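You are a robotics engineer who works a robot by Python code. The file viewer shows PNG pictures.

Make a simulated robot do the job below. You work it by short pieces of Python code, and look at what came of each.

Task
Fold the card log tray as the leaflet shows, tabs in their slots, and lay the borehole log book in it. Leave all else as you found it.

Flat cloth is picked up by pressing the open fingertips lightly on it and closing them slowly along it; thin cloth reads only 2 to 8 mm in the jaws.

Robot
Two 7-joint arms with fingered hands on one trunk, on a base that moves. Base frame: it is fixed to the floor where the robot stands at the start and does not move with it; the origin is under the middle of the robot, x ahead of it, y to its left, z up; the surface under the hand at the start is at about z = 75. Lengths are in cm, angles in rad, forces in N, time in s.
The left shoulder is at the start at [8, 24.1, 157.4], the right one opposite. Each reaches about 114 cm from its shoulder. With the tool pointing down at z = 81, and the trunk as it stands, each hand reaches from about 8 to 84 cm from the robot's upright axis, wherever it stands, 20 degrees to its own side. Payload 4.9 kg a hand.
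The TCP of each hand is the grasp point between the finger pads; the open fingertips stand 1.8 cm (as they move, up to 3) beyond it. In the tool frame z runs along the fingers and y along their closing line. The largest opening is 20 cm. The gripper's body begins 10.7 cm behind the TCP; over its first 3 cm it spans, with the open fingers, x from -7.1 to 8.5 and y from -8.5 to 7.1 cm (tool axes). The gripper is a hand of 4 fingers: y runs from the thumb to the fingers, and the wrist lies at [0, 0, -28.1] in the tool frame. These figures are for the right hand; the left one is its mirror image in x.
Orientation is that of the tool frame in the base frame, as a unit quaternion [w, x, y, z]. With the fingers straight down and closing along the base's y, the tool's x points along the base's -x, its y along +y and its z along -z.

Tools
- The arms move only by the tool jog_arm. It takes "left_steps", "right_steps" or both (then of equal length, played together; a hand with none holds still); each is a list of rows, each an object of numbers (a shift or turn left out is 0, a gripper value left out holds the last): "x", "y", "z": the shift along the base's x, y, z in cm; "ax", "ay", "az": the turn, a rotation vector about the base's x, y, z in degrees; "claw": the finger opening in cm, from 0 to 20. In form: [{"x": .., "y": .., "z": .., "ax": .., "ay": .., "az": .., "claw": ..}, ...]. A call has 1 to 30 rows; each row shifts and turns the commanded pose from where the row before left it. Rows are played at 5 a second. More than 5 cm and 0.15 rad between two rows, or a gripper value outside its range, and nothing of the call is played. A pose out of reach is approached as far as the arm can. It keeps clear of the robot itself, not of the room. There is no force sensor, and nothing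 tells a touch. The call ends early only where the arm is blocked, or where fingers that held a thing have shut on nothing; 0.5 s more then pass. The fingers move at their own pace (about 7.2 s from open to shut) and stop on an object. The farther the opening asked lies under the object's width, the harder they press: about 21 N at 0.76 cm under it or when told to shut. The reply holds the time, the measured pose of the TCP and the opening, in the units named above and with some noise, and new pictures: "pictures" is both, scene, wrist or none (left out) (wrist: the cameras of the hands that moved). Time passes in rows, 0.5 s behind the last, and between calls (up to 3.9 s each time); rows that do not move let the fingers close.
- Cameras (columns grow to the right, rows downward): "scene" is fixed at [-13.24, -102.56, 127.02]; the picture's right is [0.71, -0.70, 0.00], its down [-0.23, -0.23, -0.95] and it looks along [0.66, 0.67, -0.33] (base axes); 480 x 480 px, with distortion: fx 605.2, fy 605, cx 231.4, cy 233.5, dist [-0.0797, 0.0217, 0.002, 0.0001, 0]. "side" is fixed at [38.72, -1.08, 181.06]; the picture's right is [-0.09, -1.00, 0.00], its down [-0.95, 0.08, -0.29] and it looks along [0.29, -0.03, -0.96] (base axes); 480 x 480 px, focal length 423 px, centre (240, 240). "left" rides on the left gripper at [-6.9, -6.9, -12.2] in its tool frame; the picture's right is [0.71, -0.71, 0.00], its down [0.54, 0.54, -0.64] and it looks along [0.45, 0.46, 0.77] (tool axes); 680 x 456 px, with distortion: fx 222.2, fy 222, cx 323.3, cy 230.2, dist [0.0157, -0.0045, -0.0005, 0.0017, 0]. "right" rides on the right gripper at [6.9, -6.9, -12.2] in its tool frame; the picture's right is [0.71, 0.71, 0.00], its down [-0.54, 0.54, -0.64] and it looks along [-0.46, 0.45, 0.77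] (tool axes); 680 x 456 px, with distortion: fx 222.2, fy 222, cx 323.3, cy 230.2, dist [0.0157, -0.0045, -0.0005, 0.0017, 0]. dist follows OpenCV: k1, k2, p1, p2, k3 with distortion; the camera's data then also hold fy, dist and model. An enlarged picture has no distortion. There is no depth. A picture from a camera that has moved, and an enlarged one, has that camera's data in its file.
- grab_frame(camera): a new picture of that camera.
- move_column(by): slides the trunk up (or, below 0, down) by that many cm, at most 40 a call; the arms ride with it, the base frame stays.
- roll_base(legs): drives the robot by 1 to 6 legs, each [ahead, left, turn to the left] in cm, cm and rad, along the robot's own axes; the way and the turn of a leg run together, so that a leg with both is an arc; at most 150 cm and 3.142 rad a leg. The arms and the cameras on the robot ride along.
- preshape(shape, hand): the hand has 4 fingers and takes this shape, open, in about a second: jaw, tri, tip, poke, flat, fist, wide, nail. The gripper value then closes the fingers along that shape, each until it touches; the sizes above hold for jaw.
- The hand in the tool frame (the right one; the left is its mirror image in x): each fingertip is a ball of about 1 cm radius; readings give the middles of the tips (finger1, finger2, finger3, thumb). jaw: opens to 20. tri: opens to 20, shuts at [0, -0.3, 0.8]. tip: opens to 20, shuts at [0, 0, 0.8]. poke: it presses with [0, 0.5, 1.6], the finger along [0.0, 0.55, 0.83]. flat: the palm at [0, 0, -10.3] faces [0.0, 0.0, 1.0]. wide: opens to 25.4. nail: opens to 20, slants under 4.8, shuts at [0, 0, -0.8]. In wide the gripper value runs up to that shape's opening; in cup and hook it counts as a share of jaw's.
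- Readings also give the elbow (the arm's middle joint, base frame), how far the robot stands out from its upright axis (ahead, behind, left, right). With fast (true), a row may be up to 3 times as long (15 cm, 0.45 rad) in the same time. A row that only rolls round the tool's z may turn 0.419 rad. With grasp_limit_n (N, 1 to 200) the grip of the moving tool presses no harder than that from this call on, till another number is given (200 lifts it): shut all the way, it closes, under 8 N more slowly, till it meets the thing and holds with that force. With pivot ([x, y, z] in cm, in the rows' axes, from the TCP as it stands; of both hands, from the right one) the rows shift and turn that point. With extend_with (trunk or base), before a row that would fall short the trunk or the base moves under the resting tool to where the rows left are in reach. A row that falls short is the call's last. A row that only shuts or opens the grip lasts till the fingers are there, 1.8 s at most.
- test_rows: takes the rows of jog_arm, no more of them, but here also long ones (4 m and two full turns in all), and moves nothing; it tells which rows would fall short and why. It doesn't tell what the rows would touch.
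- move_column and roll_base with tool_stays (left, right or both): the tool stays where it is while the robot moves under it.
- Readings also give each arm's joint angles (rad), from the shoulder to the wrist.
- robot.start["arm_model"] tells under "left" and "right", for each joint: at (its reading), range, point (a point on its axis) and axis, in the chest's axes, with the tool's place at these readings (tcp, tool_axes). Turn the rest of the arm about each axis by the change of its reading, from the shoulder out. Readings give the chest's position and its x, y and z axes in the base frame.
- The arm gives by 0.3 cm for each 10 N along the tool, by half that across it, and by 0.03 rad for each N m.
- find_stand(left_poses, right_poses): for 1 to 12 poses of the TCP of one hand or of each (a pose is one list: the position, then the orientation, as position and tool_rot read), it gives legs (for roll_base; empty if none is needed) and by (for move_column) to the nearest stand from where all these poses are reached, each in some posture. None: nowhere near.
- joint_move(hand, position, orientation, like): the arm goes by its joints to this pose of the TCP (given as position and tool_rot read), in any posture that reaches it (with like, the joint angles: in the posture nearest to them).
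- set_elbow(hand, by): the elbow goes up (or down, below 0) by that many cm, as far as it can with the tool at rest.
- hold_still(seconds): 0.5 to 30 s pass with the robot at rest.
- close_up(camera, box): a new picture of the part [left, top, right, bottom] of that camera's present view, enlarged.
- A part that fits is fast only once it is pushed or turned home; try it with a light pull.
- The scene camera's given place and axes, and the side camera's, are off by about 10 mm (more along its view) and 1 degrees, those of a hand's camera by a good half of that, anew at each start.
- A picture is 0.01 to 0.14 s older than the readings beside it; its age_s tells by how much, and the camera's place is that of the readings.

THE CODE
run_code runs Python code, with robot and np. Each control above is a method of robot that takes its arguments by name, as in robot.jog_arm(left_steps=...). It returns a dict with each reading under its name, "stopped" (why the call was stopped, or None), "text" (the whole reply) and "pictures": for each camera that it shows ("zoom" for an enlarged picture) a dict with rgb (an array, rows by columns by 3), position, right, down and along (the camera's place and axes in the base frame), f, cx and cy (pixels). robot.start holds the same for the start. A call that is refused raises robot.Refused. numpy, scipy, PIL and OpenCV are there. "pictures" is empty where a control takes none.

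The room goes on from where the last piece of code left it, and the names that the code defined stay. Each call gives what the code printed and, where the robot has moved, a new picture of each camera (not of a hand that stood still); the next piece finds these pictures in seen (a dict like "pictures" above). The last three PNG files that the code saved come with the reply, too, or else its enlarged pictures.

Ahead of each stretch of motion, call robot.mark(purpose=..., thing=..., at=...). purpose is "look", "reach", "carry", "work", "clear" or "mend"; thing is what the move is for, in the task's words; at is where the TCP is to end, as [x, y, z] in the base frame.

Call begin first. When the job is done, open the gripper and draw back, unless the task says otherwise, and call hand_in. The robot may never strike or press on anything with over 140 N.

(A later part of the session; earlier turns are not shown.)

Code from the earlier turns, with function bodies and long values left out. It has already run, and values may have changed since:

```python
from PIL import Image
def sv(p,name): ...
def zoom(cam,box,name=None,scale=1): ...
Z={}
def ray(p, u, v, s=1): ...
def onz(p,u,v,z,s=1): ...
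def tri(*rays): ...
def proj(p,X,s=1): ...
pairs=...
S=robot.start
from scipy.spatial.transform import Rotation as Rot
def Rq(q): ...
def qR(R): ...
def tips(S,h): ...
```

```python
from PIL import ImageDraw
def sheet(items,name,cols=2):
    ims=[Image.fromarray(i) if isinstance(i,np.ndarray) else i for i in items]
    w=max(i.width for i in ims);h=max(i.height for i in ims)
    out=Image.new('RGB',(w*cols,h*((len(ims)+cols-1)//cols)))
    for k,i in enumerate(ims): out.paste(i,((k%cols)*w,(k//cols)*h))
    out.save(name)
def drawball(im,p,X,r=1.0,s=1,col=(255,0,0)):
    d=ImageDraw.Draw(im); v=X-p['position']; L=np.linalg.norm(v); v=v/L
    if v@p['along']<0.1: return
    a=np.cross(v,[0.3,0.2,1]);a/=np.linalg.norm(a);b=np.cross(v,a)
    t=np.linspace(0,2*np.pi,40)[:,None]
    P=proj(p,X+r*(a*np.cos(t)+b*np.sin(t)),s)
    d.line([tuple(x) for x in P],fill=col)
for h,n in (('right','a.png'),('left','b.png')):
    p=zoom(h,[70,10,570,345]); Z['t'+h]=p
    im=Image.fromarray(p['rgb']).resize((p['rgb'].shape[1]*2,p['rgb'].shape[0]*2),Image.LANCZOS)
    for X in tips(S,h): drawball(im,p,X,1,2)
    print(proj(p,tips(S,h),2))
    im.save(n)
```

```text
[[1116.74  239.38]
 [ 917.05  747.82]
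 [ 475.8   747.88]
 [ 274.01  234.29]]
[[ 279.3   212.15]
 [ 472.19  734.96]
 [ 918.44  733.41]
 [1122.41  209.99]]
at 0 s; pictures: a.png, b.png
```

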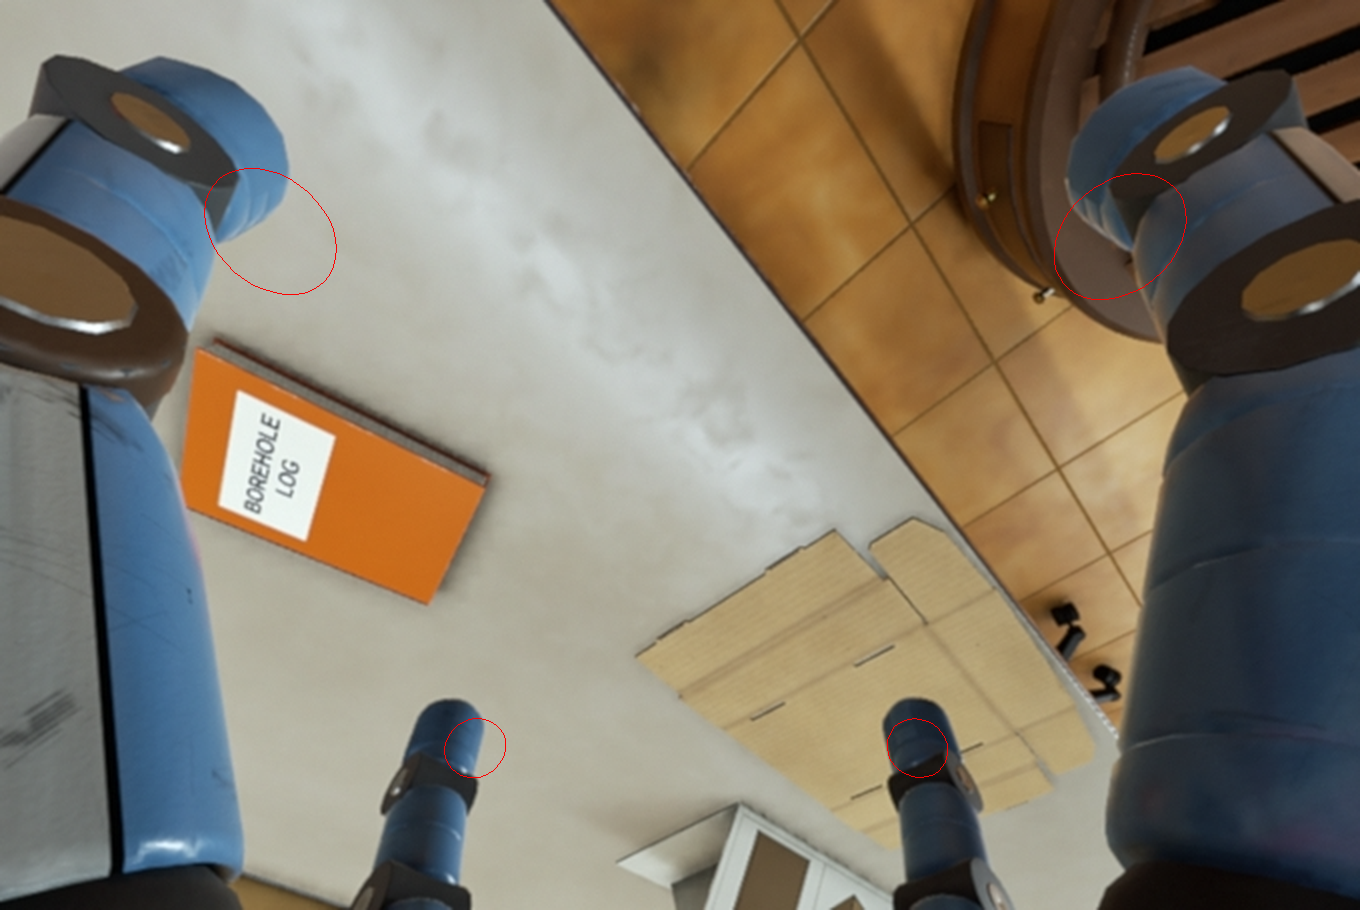

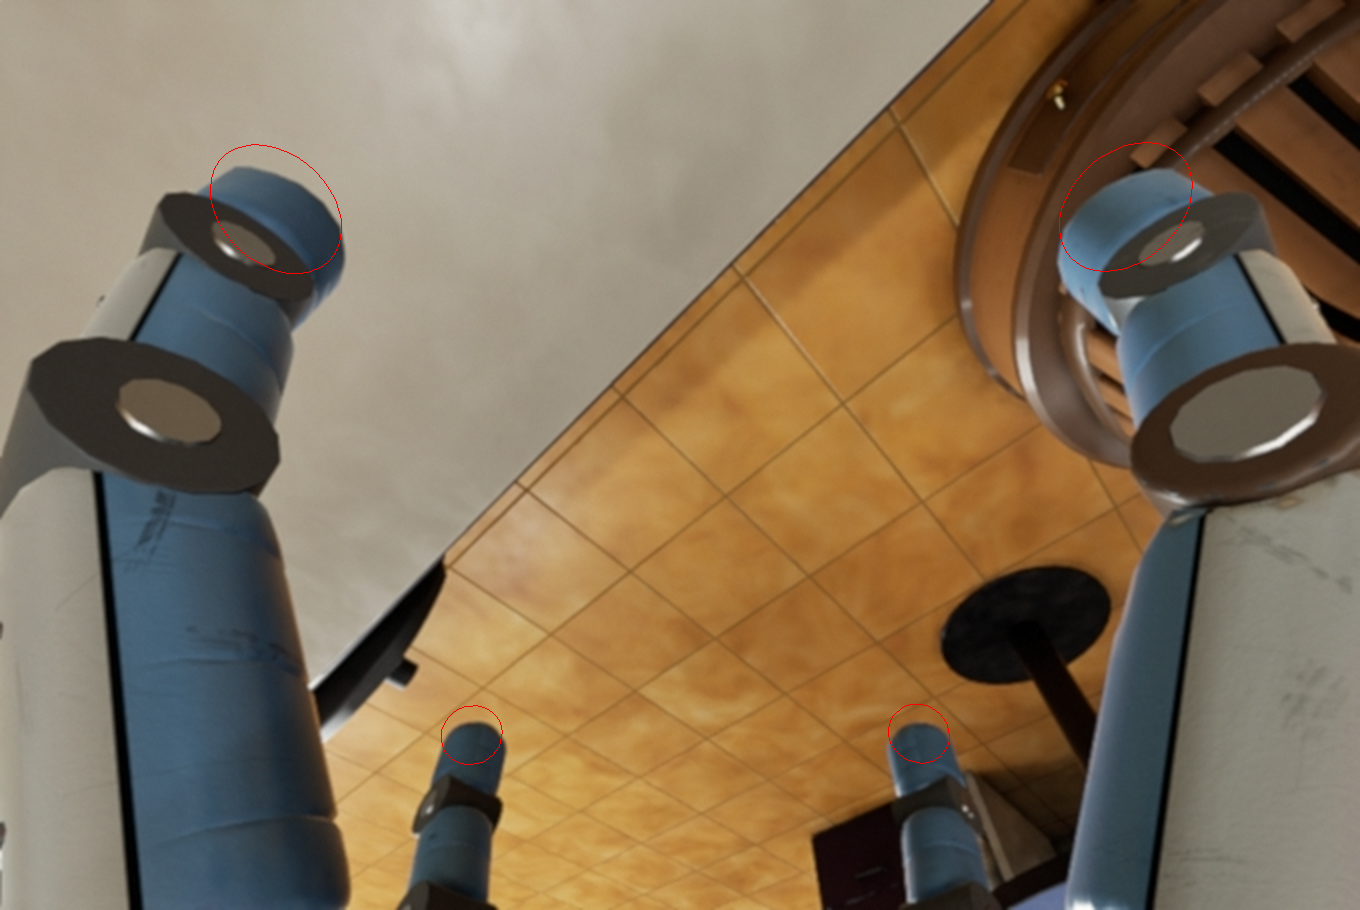

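```python
from scipy.optimize import least_squares
CAMS=['scene','side','right','left']
for k,c in {'sL':'side','sR':'side','c':'scene','c2':'scene','r':'right','bk':'side','hs':'scene','hR':'side','hL':'side','tright':'right','tleft':'left'}.items(): Z[k]['cam']=c
COR={c:np.zeros(6) for c in CAMS}
def fix(p,cor=None):
    c=(cor or COR)[p['cam']]
    M=np.stack([p['right'],p['down'],p['along']],1)
    M2=M@Rot.from_rotvec(np.radians(c[3:])).as_matrix()
    q=dict(p); q['position']=p['position']+M@c[:3]; q['right'],q['down'],q['along']=M2.T
    return q
TR,TL=tips(S,'right'),tips(S,'left')
# known points: (picture,u,v,scale,X,sigma_cm)
KN=[(Z['hs'],152,840,2,TR[0],.1),(Z['hs'],760,852,2,TR[3],.1),(Z['hs'],706,674,2,TR[2],.12),
(Z['hR'],570,872,2,TR[0],.1),(Z['hR'],128,533,2,TR[1],.1),(Z['hR'],416,153,2,TR[2],.1),(Z['hL'],476,671,2,TL[3],.1),(Z['hL'],-21,200,2,TL[0],.15),
(Z['tright'],1136,134,2,TR[0],.12),(Z['tright'],915,730,2,TR[1],.08),(Z['tright'],452,730,2,TR[2],.08),(Z['tright'],218,125,2,TR[3],.12),
(Z['tleft'],279,231,2,TL[0],.12),(Z['tleft'],475,753,2,TL[1],.08),(Z['tleft'],919,754,2,TL[2],.08),(Z['tleft'],1123,233,2,TL[3],.12)]
PL={'R inner far':[('sR',802,72,2),('c',944,471,2),('r',116,328,1.5)],'R inner near':[('sR',842,681,2),('c',391,657,2),('r',446,118,1.5)],
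'R wall far':[('sR',601,55,2),('c',815,398,2),('r',187,397,1.5)],'R wall near':[('sR',632,709,2),('c',228,585,2),('r',534,197,1.5)],
'R base near':[('sR',424,711,2),('c',97,510,2),('r',597,271,1.5)],'R ear tip1':[('sR',752,728,2),('c',287,626,2),('r',506,141,1.5)],'R ear tip2':[('sR',760,838,2),('c',180,671,2),('r',577,98,1.5)],'R ear3':[('sR',679,877,2),('c',88,649,2),('r',630,122,1.5)],
'slotRfar a':[('sR',392,150,2),('c',588,351,2),('r',307,432,1.5)],'slotRfar b':[('sR',396,263,2),('c',489,381,2),('r',362,405,1.5)],'slotRnear a':[('sR',403,490,2),('c',286,441,2),('r',480,343,1.5)],'slotRnear b':[('sR',407,611,2),('c',177,474,2),('r',545,310,1.5)],
'slotLfar a':[('sL',526,159,2),('c',242,187,2),('r',472,563,1.5)],'slotLfar b':[('sL',523,273,2),('c',147,212,2),('r',524,543,1.5)],'L wall far':[('sL',315,72,2),('c',200,116,2)],'L inner far':[('sL',113,97,2),('c',82,70,2),('r',538,650,1.5)],
'L inner near':[('sL',82,708,2),('c2',161,229,2),('r',810,549,1.5)],'L wall near':[('sL',293,727,2),('c2',252,303,2)],'L base near':[('sL',500,720,2),('c2',371,368,2),('r',749,455,1.5)],
'L back top':[('sL',500,917,2),('c2',167,426,2),('r',849,409,1.5)],'R back top':[('sR',429,905,2),('c2',564,672,2),('r',713,213,1.5)],'L ear t2':[('sL',167,862,2),('c2',48,297,2)],
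'slotLn a':[('sL',519,499,2),('c2',614,315,2)],'slotLn b':[('sL',517,621,2),('c2',489,348,2),('r',692,473,1.5)]}
PO={k:[(Z[a],u,v,s) for a,u,v,s in v] for k,v in PL.items()}
FREE={}  # free 3D points
def rr(p,u,v,s,X):
    o,d=ray(p,u,v,s); w=X-o; e=w-d*(w@d); return e
def ba(zprior=(75.3,1.0)):
    global COR,PTS,ZTOP
    names=list(PO); fn=list(FREE)
    x0=np.concatenate([np.concatenate([COR[c] for c in CAMS]),[75.3]]+[onz(PO[k][0][0],*PO[k][0][1:3],75.3,PO[k][0][3])[:2] for k in names]+[tri(*[ray(p,u,v,s) for p,u,v,s in FREE[k]])[0] for k in fn])
    def res(x):
        cor={c:x[6*i:6*i+6] for i,c in enumerate(CAMS)}; out=[]
        for c in CAMS:
            k=1 if c in('scene','side') else .65
            out.append(cor[c]/np.array([.8,.8,1.5,.8,.8,.8])/k)
        out.append([(x[24]-zprior[0])/zprior[1]])
        cache={}
        def F(p):
            if id(p) not in cache: cache[id(p)]=fix(p,cor)
            return cache[id(p)]
        for p,u,v,s,X,sg in KN: out.append(rr(F(p),u,v,s,X)/sg)
        for i,k in enumerate(names):
            X=np.array([x[25+2*i],x[26+2*i],x[24]])
            for p,u,v,s in PO[k]: out.append(rr(F(p),u,v,s,X)/.06)
        b=25+2*len(names)
        for i,k in enumerate(fn):
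            for p,u,v,s in FREE[k]: out.append(rr(F(p),u,v,s,x[b+3*i:b+3*i+3])/.08)
        return np.concatenate(out)
    r=least_squares(res,x0,loss='soft_l1',f_scale=2)
    x=r.x; COR={c:x[6*i:6*i+6] for i,c in enumerate(CAMS)}; ZTOP=x[24]
    PTS={k:np.array([x[25+2*i],x[26+2*i],x[24]]) for i,k in enumerate(names)}
    b=25+2*len(names)
    for i,k in enumerate(fn): PTS[k]=x[b+3*i:b+3*i+3]
    cov=np.linalg.inv(r.jac.T@r.jac)
    print('rms',np.sqrt(np.mean(r.fun**2)),'ztop',ZTOP,'sd',np.sqrt(np.diag(cov))[24:27]); print(COR)
ba()
for k,v in PTS.items(): print(k,v)
for p,u,v in ((Z['hL'],220,810),(Z['hL'],950,766),(Z['sR'],0,943),(Z['sR'],950,885),(Z['hR'],0,757),(Z['hR'],620,716)): print('edge',onz(fix(p),u,v,ZTOP-.3,2))
for u,v in ((112,355),(682,183),(873,575),(288,758)): print('book',onz(fix(Z['bk']),u,v,ZTOP+1.7,2))
```

```text
rms 0.5743859593649838 ztop 75.28298149263081 sd [0.09 0.12 0.07]
{'scene': array([ 0.9 , -1.07, -1.22,  0.28,  0.62, -1.07]), 'side': array([ 0.57,  0.01, -0.67,  0.55,  0.03, -0.08]), 'right': array([ 0.11,  0.81,  1.05, -0.23,  0.78, -0.14]), 'left': array([ 0.  , -0.41,  0.08,  0.5 , -0.14, -0.12])}
R inner far [ 77.91 -21.91  75.28]
R inner near [ 58.93 -20.59  75.28]
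R wall far [ 79.05 -15.82  75.28]
R wall near [ 58.66 -14.4   75.28]
R base near [59.07 -8.38 75.28]
R ear tip1 [ 57.84 -17.79  75.28]
R ear tip2 [ 54.55 -17.61  75.28]
R ear3 [ 53.62 -15.09  75.28]
slotRfar a [76.52 -9.08 75.28]
slotRfar b [72.9  -8.8  75.28]
slotRnear a [65.76 -8.31 75.28]
slotRnear b [62.12 -8.05 75.28]
slotLfar a [77.72  8.19 75.28]
slotLfar b [74.09  8.48 75.28]
L wall far [81.12 14.53 75.28]
L inner far [80.9  20.72 75.28]
L inner near [61.87 21.98 75.28]
L wall near [60.73 15.87 75.28]
L base near [60.34  9.93 75.28]
L back top [54.66 10.13 75.28]
R back top [53.43 -7.86 75.28]
L ear t2 [57.1  19.63 75.28]
slotLn a [67.01  8.97 75.28]
slotLn b [63.34  9.23 75.28]
edge [54.75 51.12 74.98]
edge [54.23 32.28 74.98]
edge [53.48  4.53 74.98]
edge [ 52.74 -22.94  74.98]
edge [ 52.53 -28.3   74.98]
edge [ 52.03 -51.4   74.98]
book [ 83.24 -36.99  76.98]
book [ 86.72 -52.38  76.98]
book [ 75.66 -54.89  76.98]
book [ 72.15 -39.47  76.98]
at 0 s; pictures: none, as the robot has not moved
```

```python
def Rz(a): return Rot.from_euler('z',a,degrees=True).as_matrix()
def Ry(a): return Rot.from_euler('y',a,degrees=True).as_matrix()
def Rx(a): return Rot.from_euler('x',a,degrees=True).as_matrix()
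R0=np.diag([-1.,1,-1])
CMD={h:[np.array(S[h+'_position'],float),Rq(S[h+'_tool_rot']),20.0] for h in('left','right')}
LAST=S
def show(r):
    global LAST
    LAST=r
    print('t',r['time_s'],'stopped',r['stopped'])
    for h in('left','right'):
        P=np.array(r[h+'_position']); e=Rot.from_matrix(Rq(r[h+'_tool_rot'])@CMD[h][1].T).as_rotvec(degrees=True)
        print(h,P,'err',P-CMD[h][0],'rot',e,'w',r[h+'_width'],'q',r[h+'_joint angles'],'elb',r[h+'_elbow']); print('   tips',r[h+'_fingertips'])
robot.mark(purpose='reach',thing='card log tray',at=[46,1.5,72.5])
r=robot.preshape(shape='poke',hand='right'); show(r)
def zz(cam,box,name=None,scale=2):
    p=zoom(cam,box,name,scale); p['cam']=cam; return p
Z['pk']=zz('scene',[170,100,330,260],'a.png'); Z['pk2']=zz('side',[340,195,480,335],'b.png')
```

```text
t 1.6 stopped None
left [53.78 46.02 98.28] err [ 0.    0.02 -0.01] rot [0. 0. 0.] w 19.98 q [-0.653, 0.644, 1.578, 1.827, -0.66, -1.77, 0.49] elb [31.95, 11.08, 121.5]
   tips [[-10.94, -0.01, 0.77], [-0.01, 11.02, 0.78], [10.99, 0.02, 0.85], [0.04, -11.02, 0.83]]
right [ 55.78 -38.46  98.48] err [-0.01  0.    0.02] rot [0. 0. 0.] w 0.02 q [0.541, 0.14, -0.271, 1.857, 0.042, -1.99, -1.827] elb [17.29, -28.54, 113.63]
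   tips [[3.32, -0.01, -3.55], [-0.01, 3.17, -3.45], [-3.17, 0.05, -3.58], [0.08, 0.08, 0.72]]
at 2 s; pictures: scene, right, side, a.png, b.png
```

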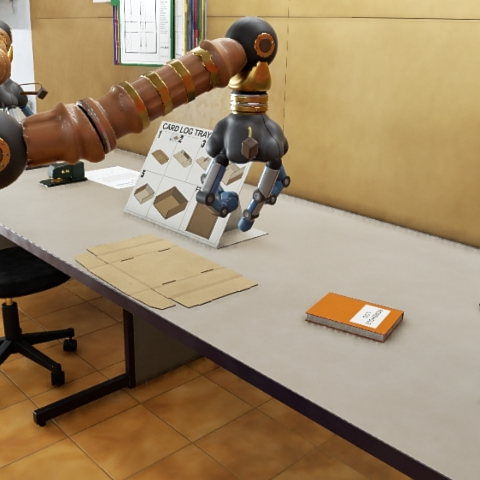

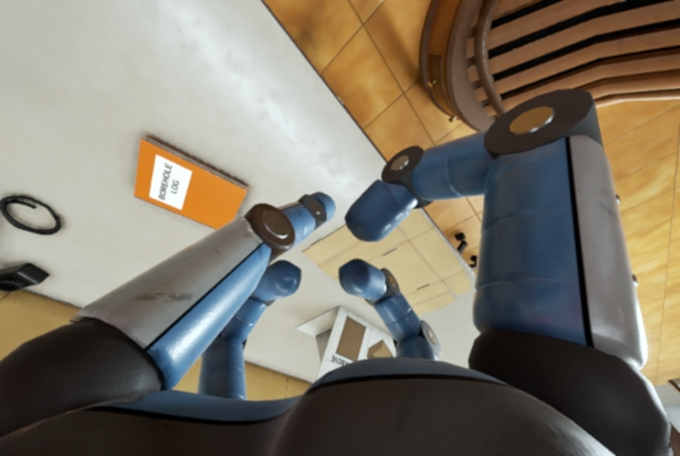

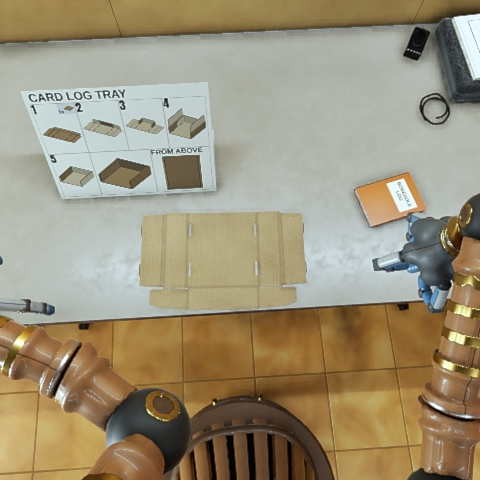

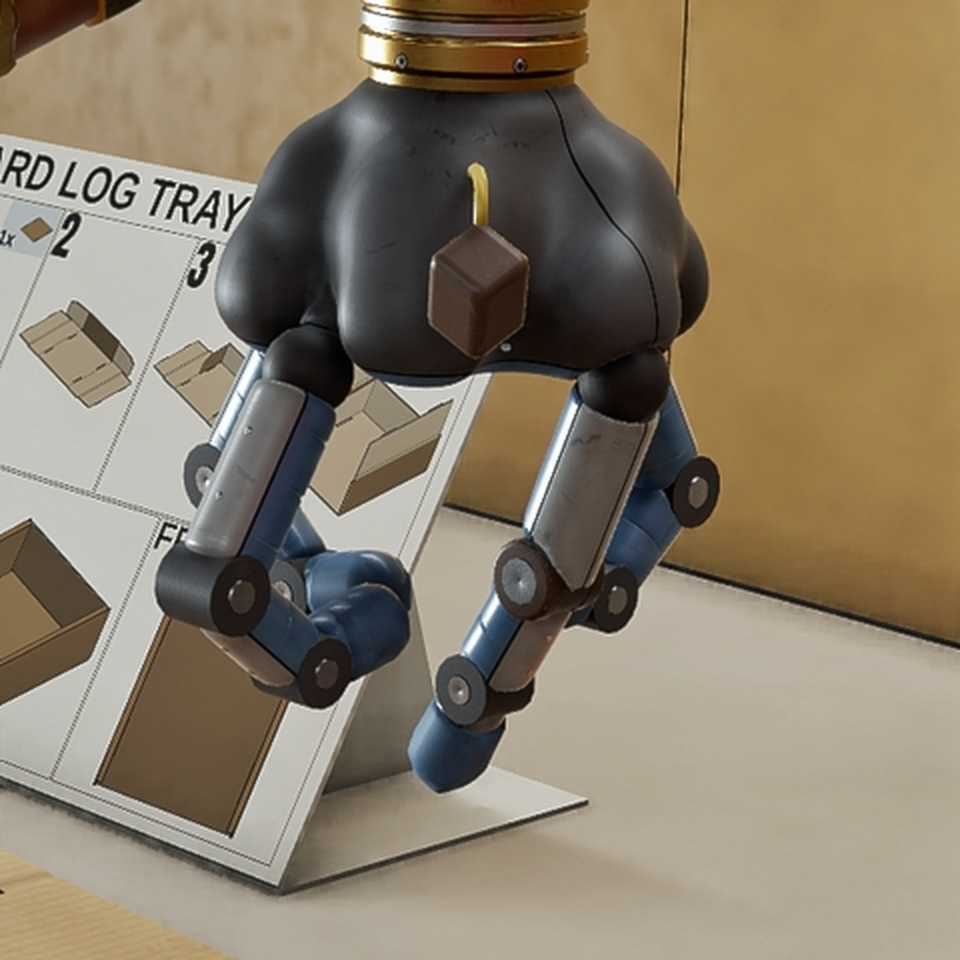

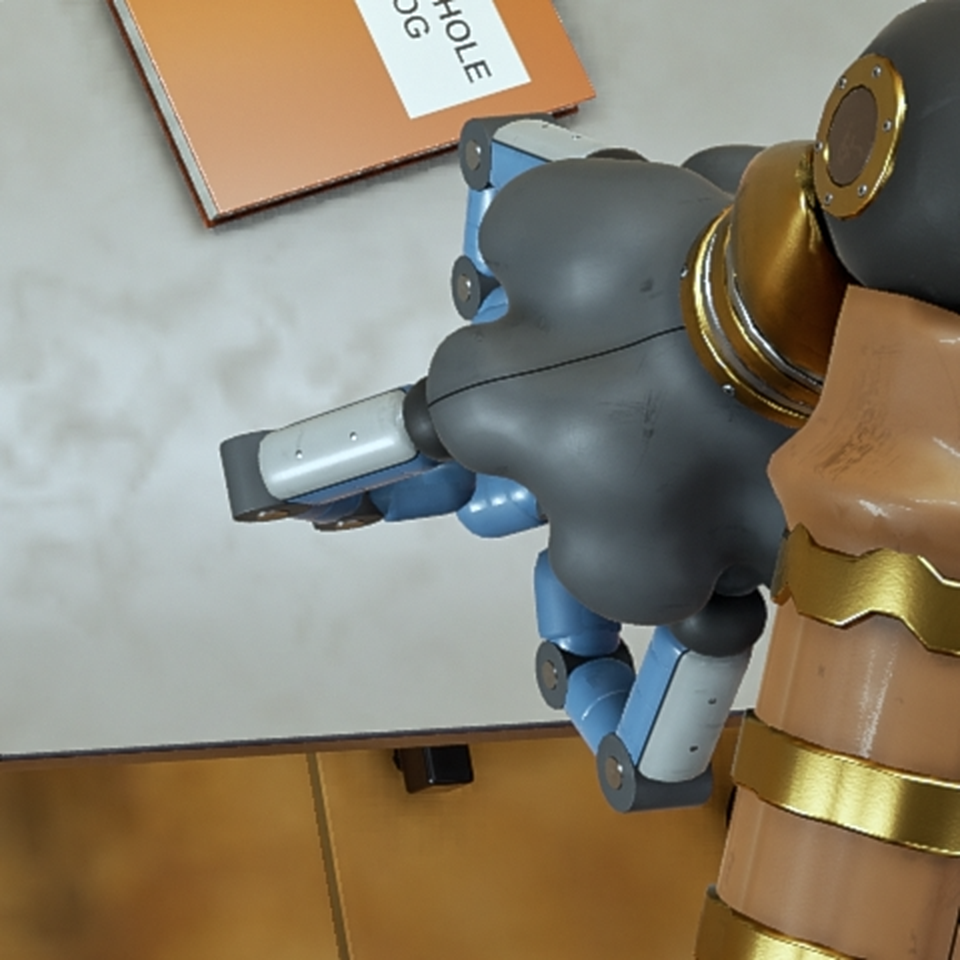

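```python
FD={'right':[np.array([1.,0,0]),np.array([0,1.,0]),np.array([-1.,0,0]),np.array([0,-1.,0])]}
FD['left']=[d*np.array([-1,1,1]) for d in FD['right']]
def onplane(p,u,v,s,P0,n):
    o,d=ray(p,u,v,s); return o+d*((P0-o)@n)/(d@n)
Pr,Rr=np.array(S['right_position']),Rq(S['right_tool_rot'])
for nm,pic,pts,n in (('jaw f1','hs',[(232,591,1.3),(190,750,1.15)],[0,-1,0]),('jaw th','hs',[(688,601,1.4),(728,761,1.2)],[1,0,0]),('pk f1','pk',[(241,596,1.3),(326,673,1.15)],[0,-1,0]),('pk th','pk',[(517,579,1.4),(458,689,1.2)],[1,0,0])):
    n=Rr@np.array(n,float)
    print(nm,[Rr.T@(onplane(fix(Z[pic]),u,v,2,Pr+n*o,n)-Pr) for u,v,o in pts])
print(Rr.T@(onplane(fix(Z['hs']),310,372,2,Pr,Rr[:,1])-Pr),Rr.T@(onplane(fix(Z['pk']),623,385,2,Pr,Rr[:,0])-Pr))
# leaflet
p=zz('side',[15,70,225,210]); 
print('leaflet foot',onz(fix(p),107,375,75),onz(fix(p),460,356,75))
a=zz('scene',[290,265,420,365],'a.png'); b=zz('right',[115,120,265,245],'b.png',1.5); Z['bk2']=a; Z['bk3']=b; print(a['rgb'].shape,b['rgb'].shape)
```

```text
jaw f1 [array([ 9.56, -1.3 , -5.77]), array([10.8 , -1.15, -1.81])]
jaw th [array([ 1.4 , -9.33, -5.75]), array([  1.2 , -10.74,  -1.83])]
pk f1 [array([ 9.25, -1.3 , -5.59]), array([ 6.05, -1.15, -2.91])]
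pk th [array([ 1.4 , -3.5 , -5.11]), array([ 1.2 , -1.32, -1.55])]
[  5.7   -0.   -10.62] [ -0.    -5.65 -10.46]
leaflet foot [87.9  42.78 75.  ] [86.69  0.61 75.  ]
(480, 480, 3) (455, 680, 3)
at 2 s; pictures: a.png, b.png
```

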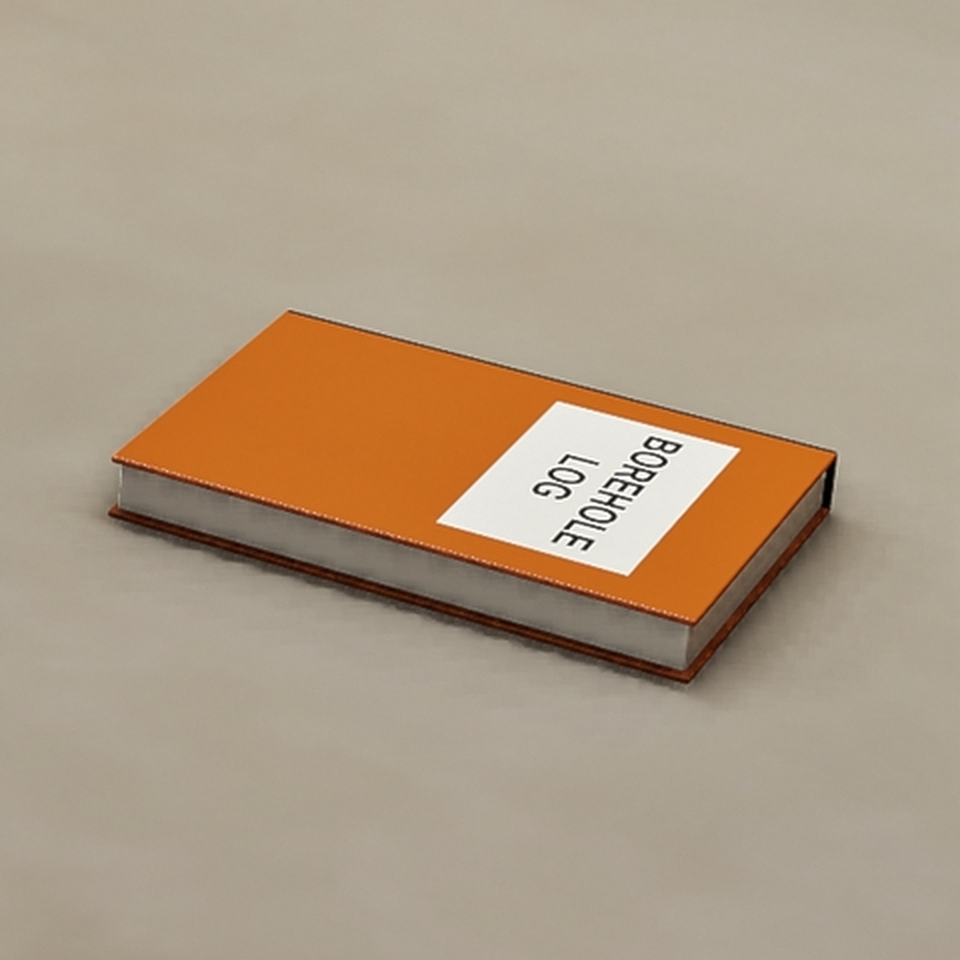

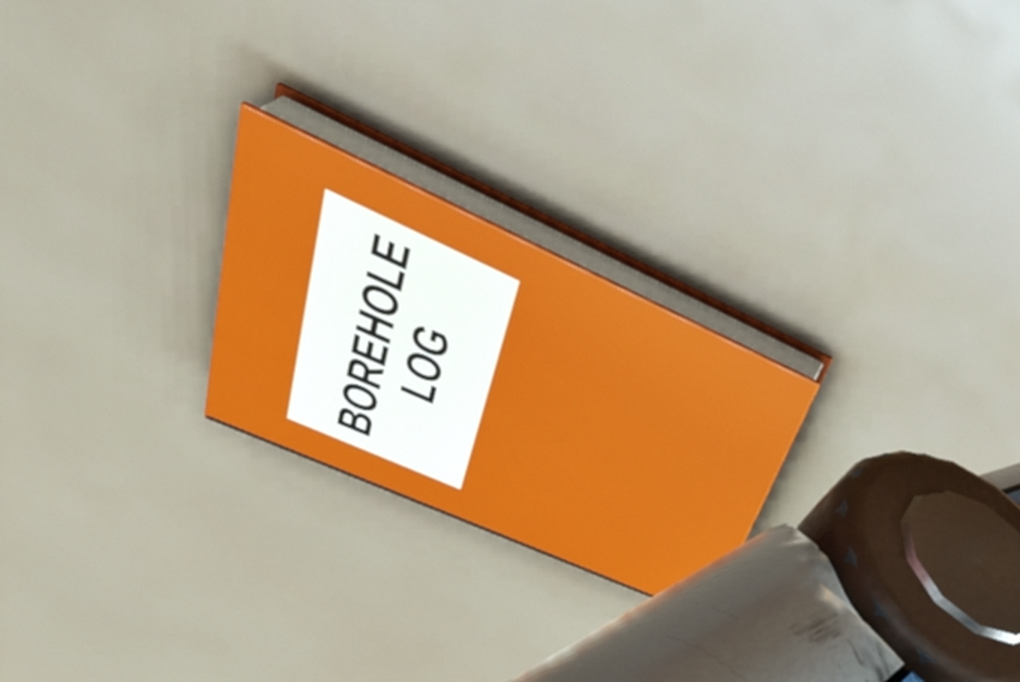

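```python
FREE.update({'bk0':[(Z['bk'],110,354,2),(Z['bk2'],290,308,2)],'bk1':[(Z['bk'],681,181,2),(Z['bk2'],838,451,2),(Z['bk3'],205,418,1.5)],'bk2':[(Z['bk'],873,575,2),(Z['bk2'],695,621,2),(Z['bk3'],241,103,1.5)],'bk3':[(Z['bk'],288,758,2),(Z['bk2'],111,458,2),(Z['bk3'],820,384,1.5)]})
ba()
for k in('bk0','bk1','bk2','bk3','R base near','L base near'): print(k,PTS[k])
BASE=np.array([5.65,-10.6]); L1,L2,L3=6.1,4.15,2.6
def finger_ik(r,z,ang=0):
    tip=np.array([r,z]); dip=tip-L3*np.array([np.sin(ang),np.cos(ang)])
    w=dip-BASE; D=min(np.linalg.norm(w),L1+L2-1e-6); a=np.arctan2(w[0],w[1])+np.arccos((L1*L1+D*D-L2*L2)/(2*L1*D))
    return [BASE,BASE+L1*np.array([np.sin(a),np.cos(a)]),dip,tip]
CURL=[BASE,np.array([9.15,-5.6]),np.array([5.9,-2.9]),np.array([3.25,-3.5])]
POKE=[BASE,np.array([3.5,-5.1]),np.array([1.35,-1.5]),np.array([-0.05,0.75])]
def hand_sph(h,shape,w=0):
    fs=[CURL]*3+[POKE] if shape=='poke' else [finger_ik(w/2+1,0.8)]*4
    out=[];lab=[]
    for k,(e,f) in enumerate(zip(FD[h],fs)):
        for i,(ra,rb,n) in enumerate(((1.4,1.4,6),(1.3,1.2,4),(1.15,1.0,3))):
            for t in np.arange(n)/n:
                q=f[i]*(1-t)+f[i+1]*t; out.append([*(e*q[0]+[0,0,q[1]]),ra*(1-t)+rb*t]); lab.append(f'f{k}.{i}')
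        out.append([*(e*f[3][0]+[0,0,f[3][1]]),1.0]); lab.append(f'tip{k}')
    for a in np.arange(8)*np.pi/4:
        for z in(-12.6,-14.5):
            out.append([5.7*np.cos(a),5.7*np.sin(a),z,2.3]);lab.append('body')
    for z in(-15,-19,-23,-28): out.append([0,0,z,4.6]);lab.append('wrist')
    out.append([6.9*FD[h][0][0],-6.9,-13,2.0]);lab.append('cam')
    return np.array(out),np.array(lab)
def place(sp,P,R):
    o=sp.copy(); o[:,:3]=P+sp[:,:3]@R.T; return o
# card frame
O0=(PTS['R base near']+PTS['L base near'])/2; O0[2]=75.0
d=PTS['L inner near']-PTS['R inner near']+PTS['L inner far']-PTS['R inner far']; A0=np.degrees(np.arctan2(-d[0],d[1]))
print(O0,A0)
for k in PO: print(k,(Rz(A0).T@(PTS[k]-O0))[:2])
for nm,pic,pts in (('Rcreases','sR',[(416,350),(613,350),(634,350),(823,400),(845,590),(200,711),(424,800),(412,60),(440,720),(735,714)]),('Lcreases','sL',[(500,350),(306,350),(283,350),(98,400),(77,615),(700,713),(501,800)])):
    print(nm,[tuple(np.round((Rz(A0).T@(onz(fix(Z[pic]),u,v,ZTOP,2)-O0))[:2],2).tolist()) for u,v in pts])
# arm model
AM=S['arm_model']
def fk(h,q,st=None,dz=0):
    st=st or LAST; m=AM[h]; R=np.eye(3); t=np.zeros(3); pts=[]
    for i in range(7):
        p=np.array(m['point'][i]); pts.append(R@p+t)
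        Ri=Rot.from_rotvec(np.array(m['axis'][i])*(q[i]-m['at'][i])).as_matrix()
        t=R@(p-Ri@p)+t; R=R@Ri
    C=np.array(st['chest axes']).T; c=np.array(st['chest position'])+[0,0,dz]
    return C@(R@np.array(m['tcp'])+t)+c, C@R@np.array(m['tool_axes']).T, np.array(pts)@C.T+c
print(fk('right',LAST['right_joint angles']))
```

```text
rms 0.5496368795323838 ztop 75.30954675571958 sd [0.09 0.11 0.07]
{'scene': array([ 0.91, -1.08, -1.19,  0.28,  0.62, -1.08]), 'side': array([ 0.43,  0.04, -0.69,  0.57,  0.1 , -0.08]), 'right': array([ 0.1 ,  0.8 ,  1.07, -0.25,  0.8 , -0.1 ]), 'left': array([ 0.  , -0.41,  0.08,  0.5 , -0.14, -0.12])}
bk0 [ 83.41 -37.08  76.77]
bk1 [ 86.95 -52.55  76.73]
bk2 [ 75.78 -55.09  76.72]
bk3 [ 72.23 -39.58  76.69]
R base near [59.07 -8.39 75.31]
L base near [60.34  9.91 75.31]
[59.71  0.76 75.  ] -3.9903051913954863
R inner far [ 19.73 -21.36]
R inner near [  0.71 -21.36]
R wall far [ 20.44 -15.21]
R wall near [  0.01 -15.21]
R base near [ 0.   -9.18]
R ear tip1 [ -0.58 -18.64]
R ear tip2 [ -3.86 -18.7 ]
R ear3 [ -4.97 -16.25]
slotRfar a [17.45 -8.66]
slotRfar b [13.82 -8.64]
slotRnear a [ 6.67 -8.64]
slotRnear b [ 3.02 -8.63]
slotLfar a [17.45  8.65]
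slotLfar b [13.81  8.69]
L wall far [20.4  15.21]
L inner far [19.75 21.36]
L inner near [ 0.69 21.3 ]
L wall near [-0.03 15.13]
L base near [-0.    9.18]
L back top [-5.68  8.98]
R back top [-5.65 -9.05]
L ear t2 [-3.91 18.62]
slotLn a [6.71 8.68]
slotLn b [3.04 8.69]
Rcreases [(11.04, -9.18), (10.94, -15.12), (10.93, -15.75), (9.26, -21.35), (3.41, -21.63), (0.13, -2.53), (-2.6, -9.0), (20.4, -9.35), (-0.26, -9.54), (-0.24, -18.17)]
Lcreases [(11.37, 9.32), (11.47, 15.17), (11.48, 15.86), (10.01, 21.35), (3.42, 21.62), (0.17, 3.26), (-2.28, 9.03)]
(array([ 55.46, -38.5 ,  98.66]), array([[-1., -0.,  0.],
       [-0.,  1.,  0.],
       [-0.,  0., -1.]]), array([[  8.06, -24.09, 168.4 ],
       [  8.06, -24.1 , 157.37],
       [  9.66, -25.06, 144.09],
       [ 17.36, -28.39, 113.64],
       [ 30.62, -32.04, 115.26],
       [ 55.41, -38.52, 126.73],
       [ 55.42, -38.51, 119.73]]))
at 2 s; pictures: none, as the robot has not moved
```

```python
from scipy.interpolate import CubicSpline, PchipInterpolator
from scipy.spatial.transform import Slerp, RotationSpline
cd=lambda a:np.cos(np.radians(a)); sd=lambda a:np.sin(np.radians(a))
def card(O,A,b=0,eR=0,eL=0,wR=0,wL=0,sR=0,fR=0,sL=0,fL=0):
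    U,V,W=Rz(A).T; O=np.array([O[0],O[1],75.15]); P={}
    rect=lambda a,b_,c,d:np.array([[a,c],[b_,c],[b_,d],[a,d]],float)
    P['base']=(O,U,V,rect(.15,20.4,-9.25,9.25))
    hb=-U*cd(b)+W*sd(b); nb=U*sd(b)+W*cd(b); ob=O+U*.15
    P['back']=(ob,V,hb,rect(-9,9,0,5.8))
    for n,s,e,w,s1,f in(('R',-1,eR,wR,sR,fR),('L',1,eL,wL,sL,fL)):
        P['ear'+n]=(ob+V*9*s,V*s*cd(e)+nb*sd(e),hb,np.array([[0,.4],[9.2,.4],[9.65,.75],[9.65,4.05],[7.25,5.1],[0,5.6]]))
        D=lambda a:V*s*cd(a)+W*sd(a)
        o=O+V*9.25*s; P['wall'+n]=(o,U,D(w),rect(0,20.42,0,5.92)); o=o+D(w)*5.92
        P['strip'+n]=(o,U,D(w+s1),rect(.4,20.1,0,.63)); o=o+D(w+s1)*.63
        P['flap'+n]=(o,U,D(w+s1+f),np.array([[.4,0],[20.1,0],[19.74,5.55],[.7,5.55]]))
        P['tab1'+n]=(o,U,D(w+s1+f),rect(3.3,6.4,5.55,5.85)); P['tab2'+n]=(o,U,D(w+s1+f),rect(14.1,17.2,5.55,5.85))
    return P
def pdist(pan,X):
    o,ex,ey,poly=pan; w=X-o; q=np.stack([w@ex,w@ey],1); h=w@np.cross(ex,ey)
    dm=np.full(len(X),1e9); ins=np.ones(len(X),bool)
    for a,b in zip(poly,np.roll(poly,-1,0)):
        e=b-a; t=np.clip((q-a)@e/(e@e),0,1); dm=np.minimum(dm,np.linalg.norm(q-a-t[:,None]*e,axis=1)); ins&=(e[0]*(q-a)[:,1]-e[1]*(q-a)[:,0])>=0
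    dm[ins]=0; return np.hypot(dm,h)-.15
def edge_x(y): return 53.36+0.0265*y
def tdist(X):
    dx=edge_x(X[:,1])-X[:,0]; dz=np.maximum(X[:,2]-75,71-X[:,2]); return np.hypot(np.maximum(dx,0),np.maximum(dz,0))+np.minimum(np.maximum(dx,dz),0)
def clear(sp,lab,C,other=None,thr=0.6):
    out=[]
    ds={k:pdist(p,sp[:,:3])-sp[:,3] for k,p in C.items()}; ds['table']=tdist(sp[:,:3])-sp[:,3]
    if other is not None: ds['hand']=(np.linalg.norm(sp[:,None,:3]-other[None,:,:3],axis=2)-other[None,:,3]).min(1)-sp[:,3]-2
    for k,d in ds.items():
        for l in np.unique(lab[d<thr]): out.append(f'{k}/{l}:{d[lab==l].min():.2f}')
    return out
def draw(p,C,s=2,sph=None,col=(255,0,0)):
    im=Image.fromarray(p['rgb']); im=im.resize((int(im.width*s),int(im.height*s)),Image.LANCZOS); d=ImageDraw.Draw(im); q=fix(p)
    for k,(o,ex,ey,poly) in (C or {}).items():
        X=o+poly[:,:1]*ex+poly[:,1:]*ey
        if ((X-q['position'])@q['along']).min()<0.5: continue
        P=proj(q,np.vstack([X,X[:1]]),s); d.line([tuple(x) for x in P],fill=col)
    if sph is not None:
        for x in sph: drawball(im,q,x[:3],x[3] if len(x)>3 else 1,s,(0,255,0))
    return im
def aim(yaw,pitch,roll=0):
    # tool z points at yaw, pitched down; roll 0 = thumb underneath
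    return Rz(yaw)@Ry(pitch)@np.array([[0,0,1.],[1,0,0],[0,1,0]])@Rz(roll)
TIPK=np.array([0.05,0.05,0.75])
def rows_of(h,poses):
    P,R,c=CMD[h]; out=[]
    for p in poses:
        dp=p[0]-P; rv=Rot.from_matrix(p[1]@R.T).as_rotvec(degrees=True)
        row=dict(zip(('x','y','z','ax','ay','az'),[round(float(v),4) for v in(*dp,*rv)]))
        if len(p)>2 and p[2] is not None: row['claw']=round(float(p[2]),3)
        out.append(row); P,R=p[0],p[1]
    return out
def path(h,wps,n=None,claw=None,v=2.5,w=5.5,ease=(1,1),start=None):
    st=start or CMD[h]
    Ps=np.array([st[0]]+[np.array(x[0],float) for x in wps]); Rs=[st[1]]
    for x in wps: Rs.append(x[1] if x[1] is not None else Rs[-1])
    Rs=Rot.from_matrix(np.array(Rs))
    seg=np.maximum(np.maximum(np.linalg.norm(np.diff(Ps,axis=0),axis=1)/v,np.degrees((Rs[1:]*Rs[:-1].inv()).magnitude())/w),1e-3)
    T=np.r_[0,np.cumsum(seg)]; n=n or max(2,int(np.ceil(T[-1]))+1)
    sp=np.ones(n); k=min(4,n//2)
    for i in range(k):
        if ease[0]: sp[i]=min(sp[i],(i+1)/(k+1))
        if ease[1]: sp[-1-i]=min(sp[-1-i],(i+1)/(k+1))
    t=np.minimum(np.cumsum(sp)/sp.sum()*T[-1],T[-1])
    PP=PchipInterpolator(T,Ps)(t); RR=Slerp(T,Rs)(t).as_matrix()
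    return [(PP[i],RR[i],claw) for i in range(n)]
def pad(h,ps,n):
    ps=list(ps); l=ps[-1] if ps else (CMD[h][0],CMD[h][1],None)
    return ps+[(l[0],l[1],None)]*(n-len(ps))
def test(left=None,right=None):
    n=max(len(left or[]),len(right or[])); kw={}
    idx=np.unique(np.round(np.linspace(0,n-1,min(n,30))).astype(int))
    for h,ps in(('left',left),('right',right)):
        if ps: ps=pad(h,ps,n); kw[h+'_steps']=rows_of(h,[ps[i] for i in idx])
    r=robot.test_rows(**kw); print(r['text'][:900]); return r
def go(left=None,right=None,quiet=False,**extra):
    global LAST
    n=max(len(left or[]),len(right or[])); PS={h:pad(h,ps,n) for h,ps in(('left',left),('right',right)) if ps}
    for i in range(0,n,30):
        r=robot.jog_arm(**{h+'_steps':rows_of(h,ps[i:i+30]) for h,ps in PS.items()},**extra)
        for h,ps in PS.items():
            ch=ps[i:i+30]; CMD[h][0],CMD[h][1]=np.array(ch[-1][0],float),ch[-1][1]
            for p in ch:
                if len(p)>2 and p[2] is not None: CMD[h][2]=p[2]
        LAST=r
        if r['stopped']:
            show(r); print(r['text']); raise RuntimeError('stopped')
    if not quiet: show(r)
    return r
O1=np.array([49.9,0.8,75.]);A1=-1.5
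def cw(u,v,w,O=None,A=None):
    O=OC if O is None else O; A=AC if A is None else A
    return np.array([O[0],O[1],75.])+Rz(A)@np.array([u,v,w],float)
OC,AC=O1,A1
PK,PKL=hand_sph('right','poke'); JL,JLL=hand_sph('left','jaw',4)
RH=Rz(45+A1)@R0
HOLD=place(JL,cw(14,0,2.0),RH)
def chk(tip,R,thr=0.6,**ang):
    return clear(place(PK,tip-R@TIPK,R),PKL,card(OC,AC,**ang),HOLD,thr)
def backtip(b,r=4.3,v=0): return cw(.15-r*cd(b)-1.15*sd(b),v,.15+r*sd(b)-1.15*cd(b))
def eartip(s,e,r=5,h=3): return cw(.15+r*sd(e)-1.15*cd(e),s*(9+r*cd(e)+1.15*sd(e)),h)
def walltip(s,w,r=4.8,u=1.6): return cw(u,s*(9.25+r*cd(w)+1.15*sd(w)),.15+r*sd(w)-1.15*cd(w))
for b in(0,30,60,90,120): print('back',b,chk(backtip(b),aim(10,25),b=b))
for s,n in((-1,'R'),(1,'L')):
    for e in(0,45,90,110): print('ear',n,e,chk(eartip(s,e,6.5,4),aim(10,40,0),b=90,**{'e'+n:e}))
    for w in(0,30,60,90): print('wall',n,w,chk(walltip(s,w),aim(0,5,0),b=90,eR=90,eL=90,**{'w'+n:w}))
```

```text
back 0 ['back/f2.1:-0.18', 'back/f2.2:-0.63', 'back/f3.2:0.06', 'back/tip2:0.59', 'back/tip3:0.00']
back 30 ['back/f2.1:0.41', 'back/f2.2:0.07', 'back/f3.2:0.47', 'back/tip3:-0.00']
back 60 ['back/tip3:-0.01']
back 90 ['back/tip3:-0.01']
back 120 ['back/tip3:-0.01']
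ear R 0 ['earR/tip3:-0.01']
ear R 45 ['back/f0.1:-0.23', 'back/f0.2:-0.84', 'earR/f0.1:-0.01', 'earR/f0.2:-0.67', 'earR/tip3:0.03']
ear R 90 ['back/f0.1:0.33', 'earR/f3.1:0.55', 'earR/f3.2:0.17', 'earR/tip0:0.59', 'earR/tip3:0.05']
ear R 110 ['back/f0.1:0.33', 'back/f3.0:-0.43', 'back/f3.1:-1.17', 'earR/f3.0:-0.43', 'earR/f3.1:-1.17', 'earR/f3.2:-0.49', 'earR/tip3:0.05', 'hand/f1.0:-0.55', 'hand/f1.1:-1.21', 'hand/f1.2:-0.27']
wall R 0 ['wallR/f3.2:0.35', 'wallR/tip3:0.00', 'stripR/tip3:0.42']
wall R 30 ['wallR/f3.2:0.33', 'wallR/tip3:0.02', 'stripR/tip3:0.44']
wall R 60 ['wallR/f3.2:0.21', 'wallR/tip3:0.04', 'stripR/tip3:0.47']
wall R 90 ['back/f3.2:0.25', 'earR/f3.2:0.25', 'earR/tip3:0.30', 'wallR/f3.2:-0.01', 'wallR/tip3:0.05', 'stripR/tip3:0.49']
ear L 0 ['earL/tip3:-0.01']
ear L 45 ['back/f2.1:0.54', 'back/f2.2:0.60', 'earL/f2.2:-0.10', 'earL/f3.2:0.39', 'earL/tip2:-0.05', 'earL/tip3:-0.04']
ear L 90 ['back/f3.0:-0.52', 'back/f3.1:-1.33', 'earL/f3.0:-0.43', 'earL/f3.1:-1.38', 'earL/f3.2:-0.72', 'earL/tip3:-0.05', 'hand/f2.2:0.19']
ear L 110 ['back/f3.0:-0.52', 'back/f3.1:-1.33', 'earL/f3.1:-0.57', 'earL/f3.2:-1.06', 'earL/tip3:-0.04', 'hand/f1.0:-0.64', 'hand/f1.1:-0.96', 'hand/f1.2:-0.03']
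wall L 0 ['wallL/f3.2:0.35', 'wallL/tip3:0.00', 'stripL/tip3:0.49']
wall L 30 ['wallL/f3.2:0.26', 'wallL/tip3:-0.02', 'stripL/tip3:0.47']
wall L 60 ['wallL/f3.2:0.09', 'wallL/tip3:-0.04', 'stripL/tip3:0.44']
wall L 90 ['back/f3.2:0.06', 'earL/f3.2:0.06', 'earL/tip3:0.20', 'wallL/f3.2:-0.19', 'wallL/tip3:-0.05', 'stripL/tip3:0.42']
at 2 s; pictures: none, as the robot has not moved
```

```python
up=np.array([0,0,15.])
def tp(tip,R): return (np.array(tip,float)-R@TIPK,R)
def T(tip,R): return tp(tip+up,R)
wp=[(np.array([47,-26,97.]),aim(40,65)),T(backtip(-8,5),aim(2,15))]
ps=path('right',wp,28); test(right=ps)
seq=wp+[T(backtip(120,5),aim(2,15)),T(eartip(-1,0),aim(0,15)),T(eartip(-1,110),aim(35,15,-30)),T(cw(-3,0,3),aim(0,15)),T(eartip(1,0),aim(0,15)),T(eartip(1,110),aim(-25,15,60)),T(walltip(1,-5),aim(-3,8)),T(walltip(1,90),aim(-5,8,20)),T(cw(-3,0,3),aim(0,8)),T(walltip(-1,-5),aim(3,8)),T(walltip(-1,90),aim(5,8,-20))]
test(right=seq)
test(left=path('left',[(cw(14,0,8+15,O0,A0),Rz(45+A0)@R0),(cw(14,0,2+15,O0,A0),None),(cw(14,0,2+15),RH)],28));
```

```text
every row is in reach
right fingertips at the last pose, as now bent (base frame): [[40.8, 4.0, 89.4], [41.8, 0.7, 92.5], [41.0, -2.4, 89.4], [45.1, 0.8, 88.4]]
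right hand would fall short: row 7, 8, 9 (row 7: the arm would meet the robot's body; short by 12.3 cm and 0.0 rad; another posture of the arm reaches the last pose; with extend_with the robot looks for a place from which the rows are in reach)
right fingertips at the last pose, as now bent (base frame): [[46.4, -7.0, 94.4], [47.2, -9.0, 98.5], [47.2, -13.0, 96.6], [51.0, -9.7, 95.1]]
every row is in reach
left fingertips at the last pose, as now bent (base frame): [[71.8, 8.2, 91.4], [56.2, 8.6, 91.4], [55.9, -7.0, 91.4], [71.4, -7.4, 91.4]]
at 2 s; pictures: scene, side
```

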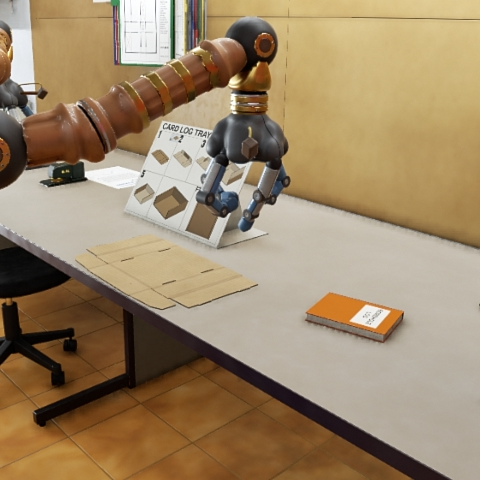

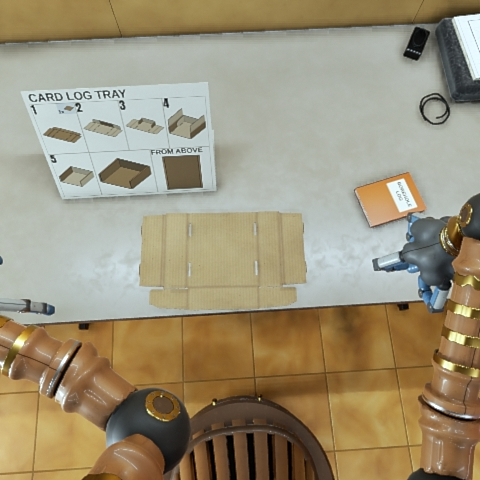

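```python
def tq(left=None,right=None):
    n=max(len(left or[]),len(right or[])); kw={}
    for h,ps in(('left',left),('right',right)):
        if ps: kw[h+'_steps']=rows_of(h,pad(h,ps,n))
    r=robot.test_rows(**kw); return r
pre=wp+[T(backtip(120,5),aim(2,15))]
Lh=[(cw(14,0,8+15,O0,A0),Rz(45+A0)@R0),(cw(14,0,2+15),RH)]
r=tq(right=pre+[T(eartip(1,0),aim(0,15))]); print({k:v for k,v in r.items() if k!='pictures'})
for nm,q in (('ear0 y0 p15',T(eartip(1,0),aim(0,15))),('ear0 y15 p15',T(eartip(1,0),aim(15,15))),('ear0 y0 p35',T(eartip(1,0),aim(0,35))),('ear110',T(eartip(1,110),aim(-25,15,60))),('ear110 y-5 p35',T(eartip(1,110),aim(-5,35,60))),('wall0',T(walltip(1,-5),aim(-3,8))),('wall90',T(walltip(1,90),aim(-5,8,20)))):
    print(nm,'|',tq(right=pre+[q])['text'].split('\n')[0][:200]); print('    with left held |',tq(left=Lh,right=pre+[q])['text'].split('\n')[0][:200])
zz('scene',[0,0,240,240],'a.png');
```

```text
{'stopped': None, 'text': "right hand would fall short: row 4 (row 4: the arm would meet the robot's body; short by 10.5 cm and 0.017 rad; another posture of the arm reaches the last pose; with extend_with the robot looks for a place from which the rows are in reach)\nright fingertips at the last pose, as now bent (base frame): [[44.9, 18.1, 94.1], [45.8, 14.7, 97.2], [44.9, 11.7, 94.1], [49.1, 14.7, 93.1]]", 'right hand would fall short': "row 4 (row 4: the arm would meet the robot's body; short by 10.5 cm and 0.017 rad; another posture of the arm reaches the last pose; with extend_with the robot looks for a place from which the rows are in reach)", 'right fingertips at the last pose, as now bent (base frame)': [[44.9, 18.1, 94.1], [45.8, 14.7, 97.2], [44.9, 11.7, 94.1], [49.1, 14.7, 93.1]]}
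ear0 y0 p15 | right hand would fall short: row 4 (row 4: the arm would meet the robot's body; short by 10.5 cm and 0.017 rad; another posture of the arm reaches the last pose; with extend_with the robot looks for a
    with left held | right hand would fall short: row 4 (row 4: the arm would meet the robot's body; short by 10.1 cm and 0.017 rad; another posture of the arm reaches the last pose; with extend_with the robot looks for a
ear0 y15 p15 | every row is in reach
    with left held | every row is in reach
ear0 y0 p35 | right hand would fall short: row 4 (row 4: the arm would meet the robot's body; short by 12.9 cm and 0.314 rad; another posture of the arm reaches the last pose; with extend_with the robot looks for a
    with left held | right hand would fall short: row 4 (row 4: the arm would meet the robot's body; short by 12.8 cm and 0.314 rad; another posture of the arm reaches the last pose; with extend_with the robot looks for a
ear110 | right hand would fall short: row 4 (row 4: the arm would meet the other arm; short by 1.1 cm and 0.14 rad; another posture of the arm reaches the last pose; with extend_with the robot looks for a plac
    with left held | right hand would fall short: row 4 (row 4: the arm would meet the other arm; short by 4.2 cm and 0.541 rad; another posture of the arm reaches the last pose; with extend_with the robot looks for a pla
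ear110 y-5 p35 | right hand would fall short: row 4 (row 4: the arm would meet the robot's body; short by 7.7 cm and 0.942 rad; another posture of the arm reaches the last pose; with extend_with the robot looks for a 
    with left held | right hand would fall short: row 4 (row 4: the arm would meet the robot's body; short by 7.6 cm and 0.942 rad; another posture of the arm reaches the last pose; with extend_with the robot looks for a 
wall0 | right hand would fall short: row 4 (row 4: the arm would meet the other arm; short by 3.2 cm and 0.035 rad; another posture of the arm reaches the last pose; with extend_with the robot looks for a pla
    with left held | right hand would fall short: row 4 (row 4: the arm would meet the other arm; short by 3.6 cm and 0.035 rad; another posture of the arm reaches the last pose; with extend_with the robot looks for a pla
wall90 | every row is in reach
    with left held | every row is in reach
at 2 s; pictures: scene, side, a.png
```

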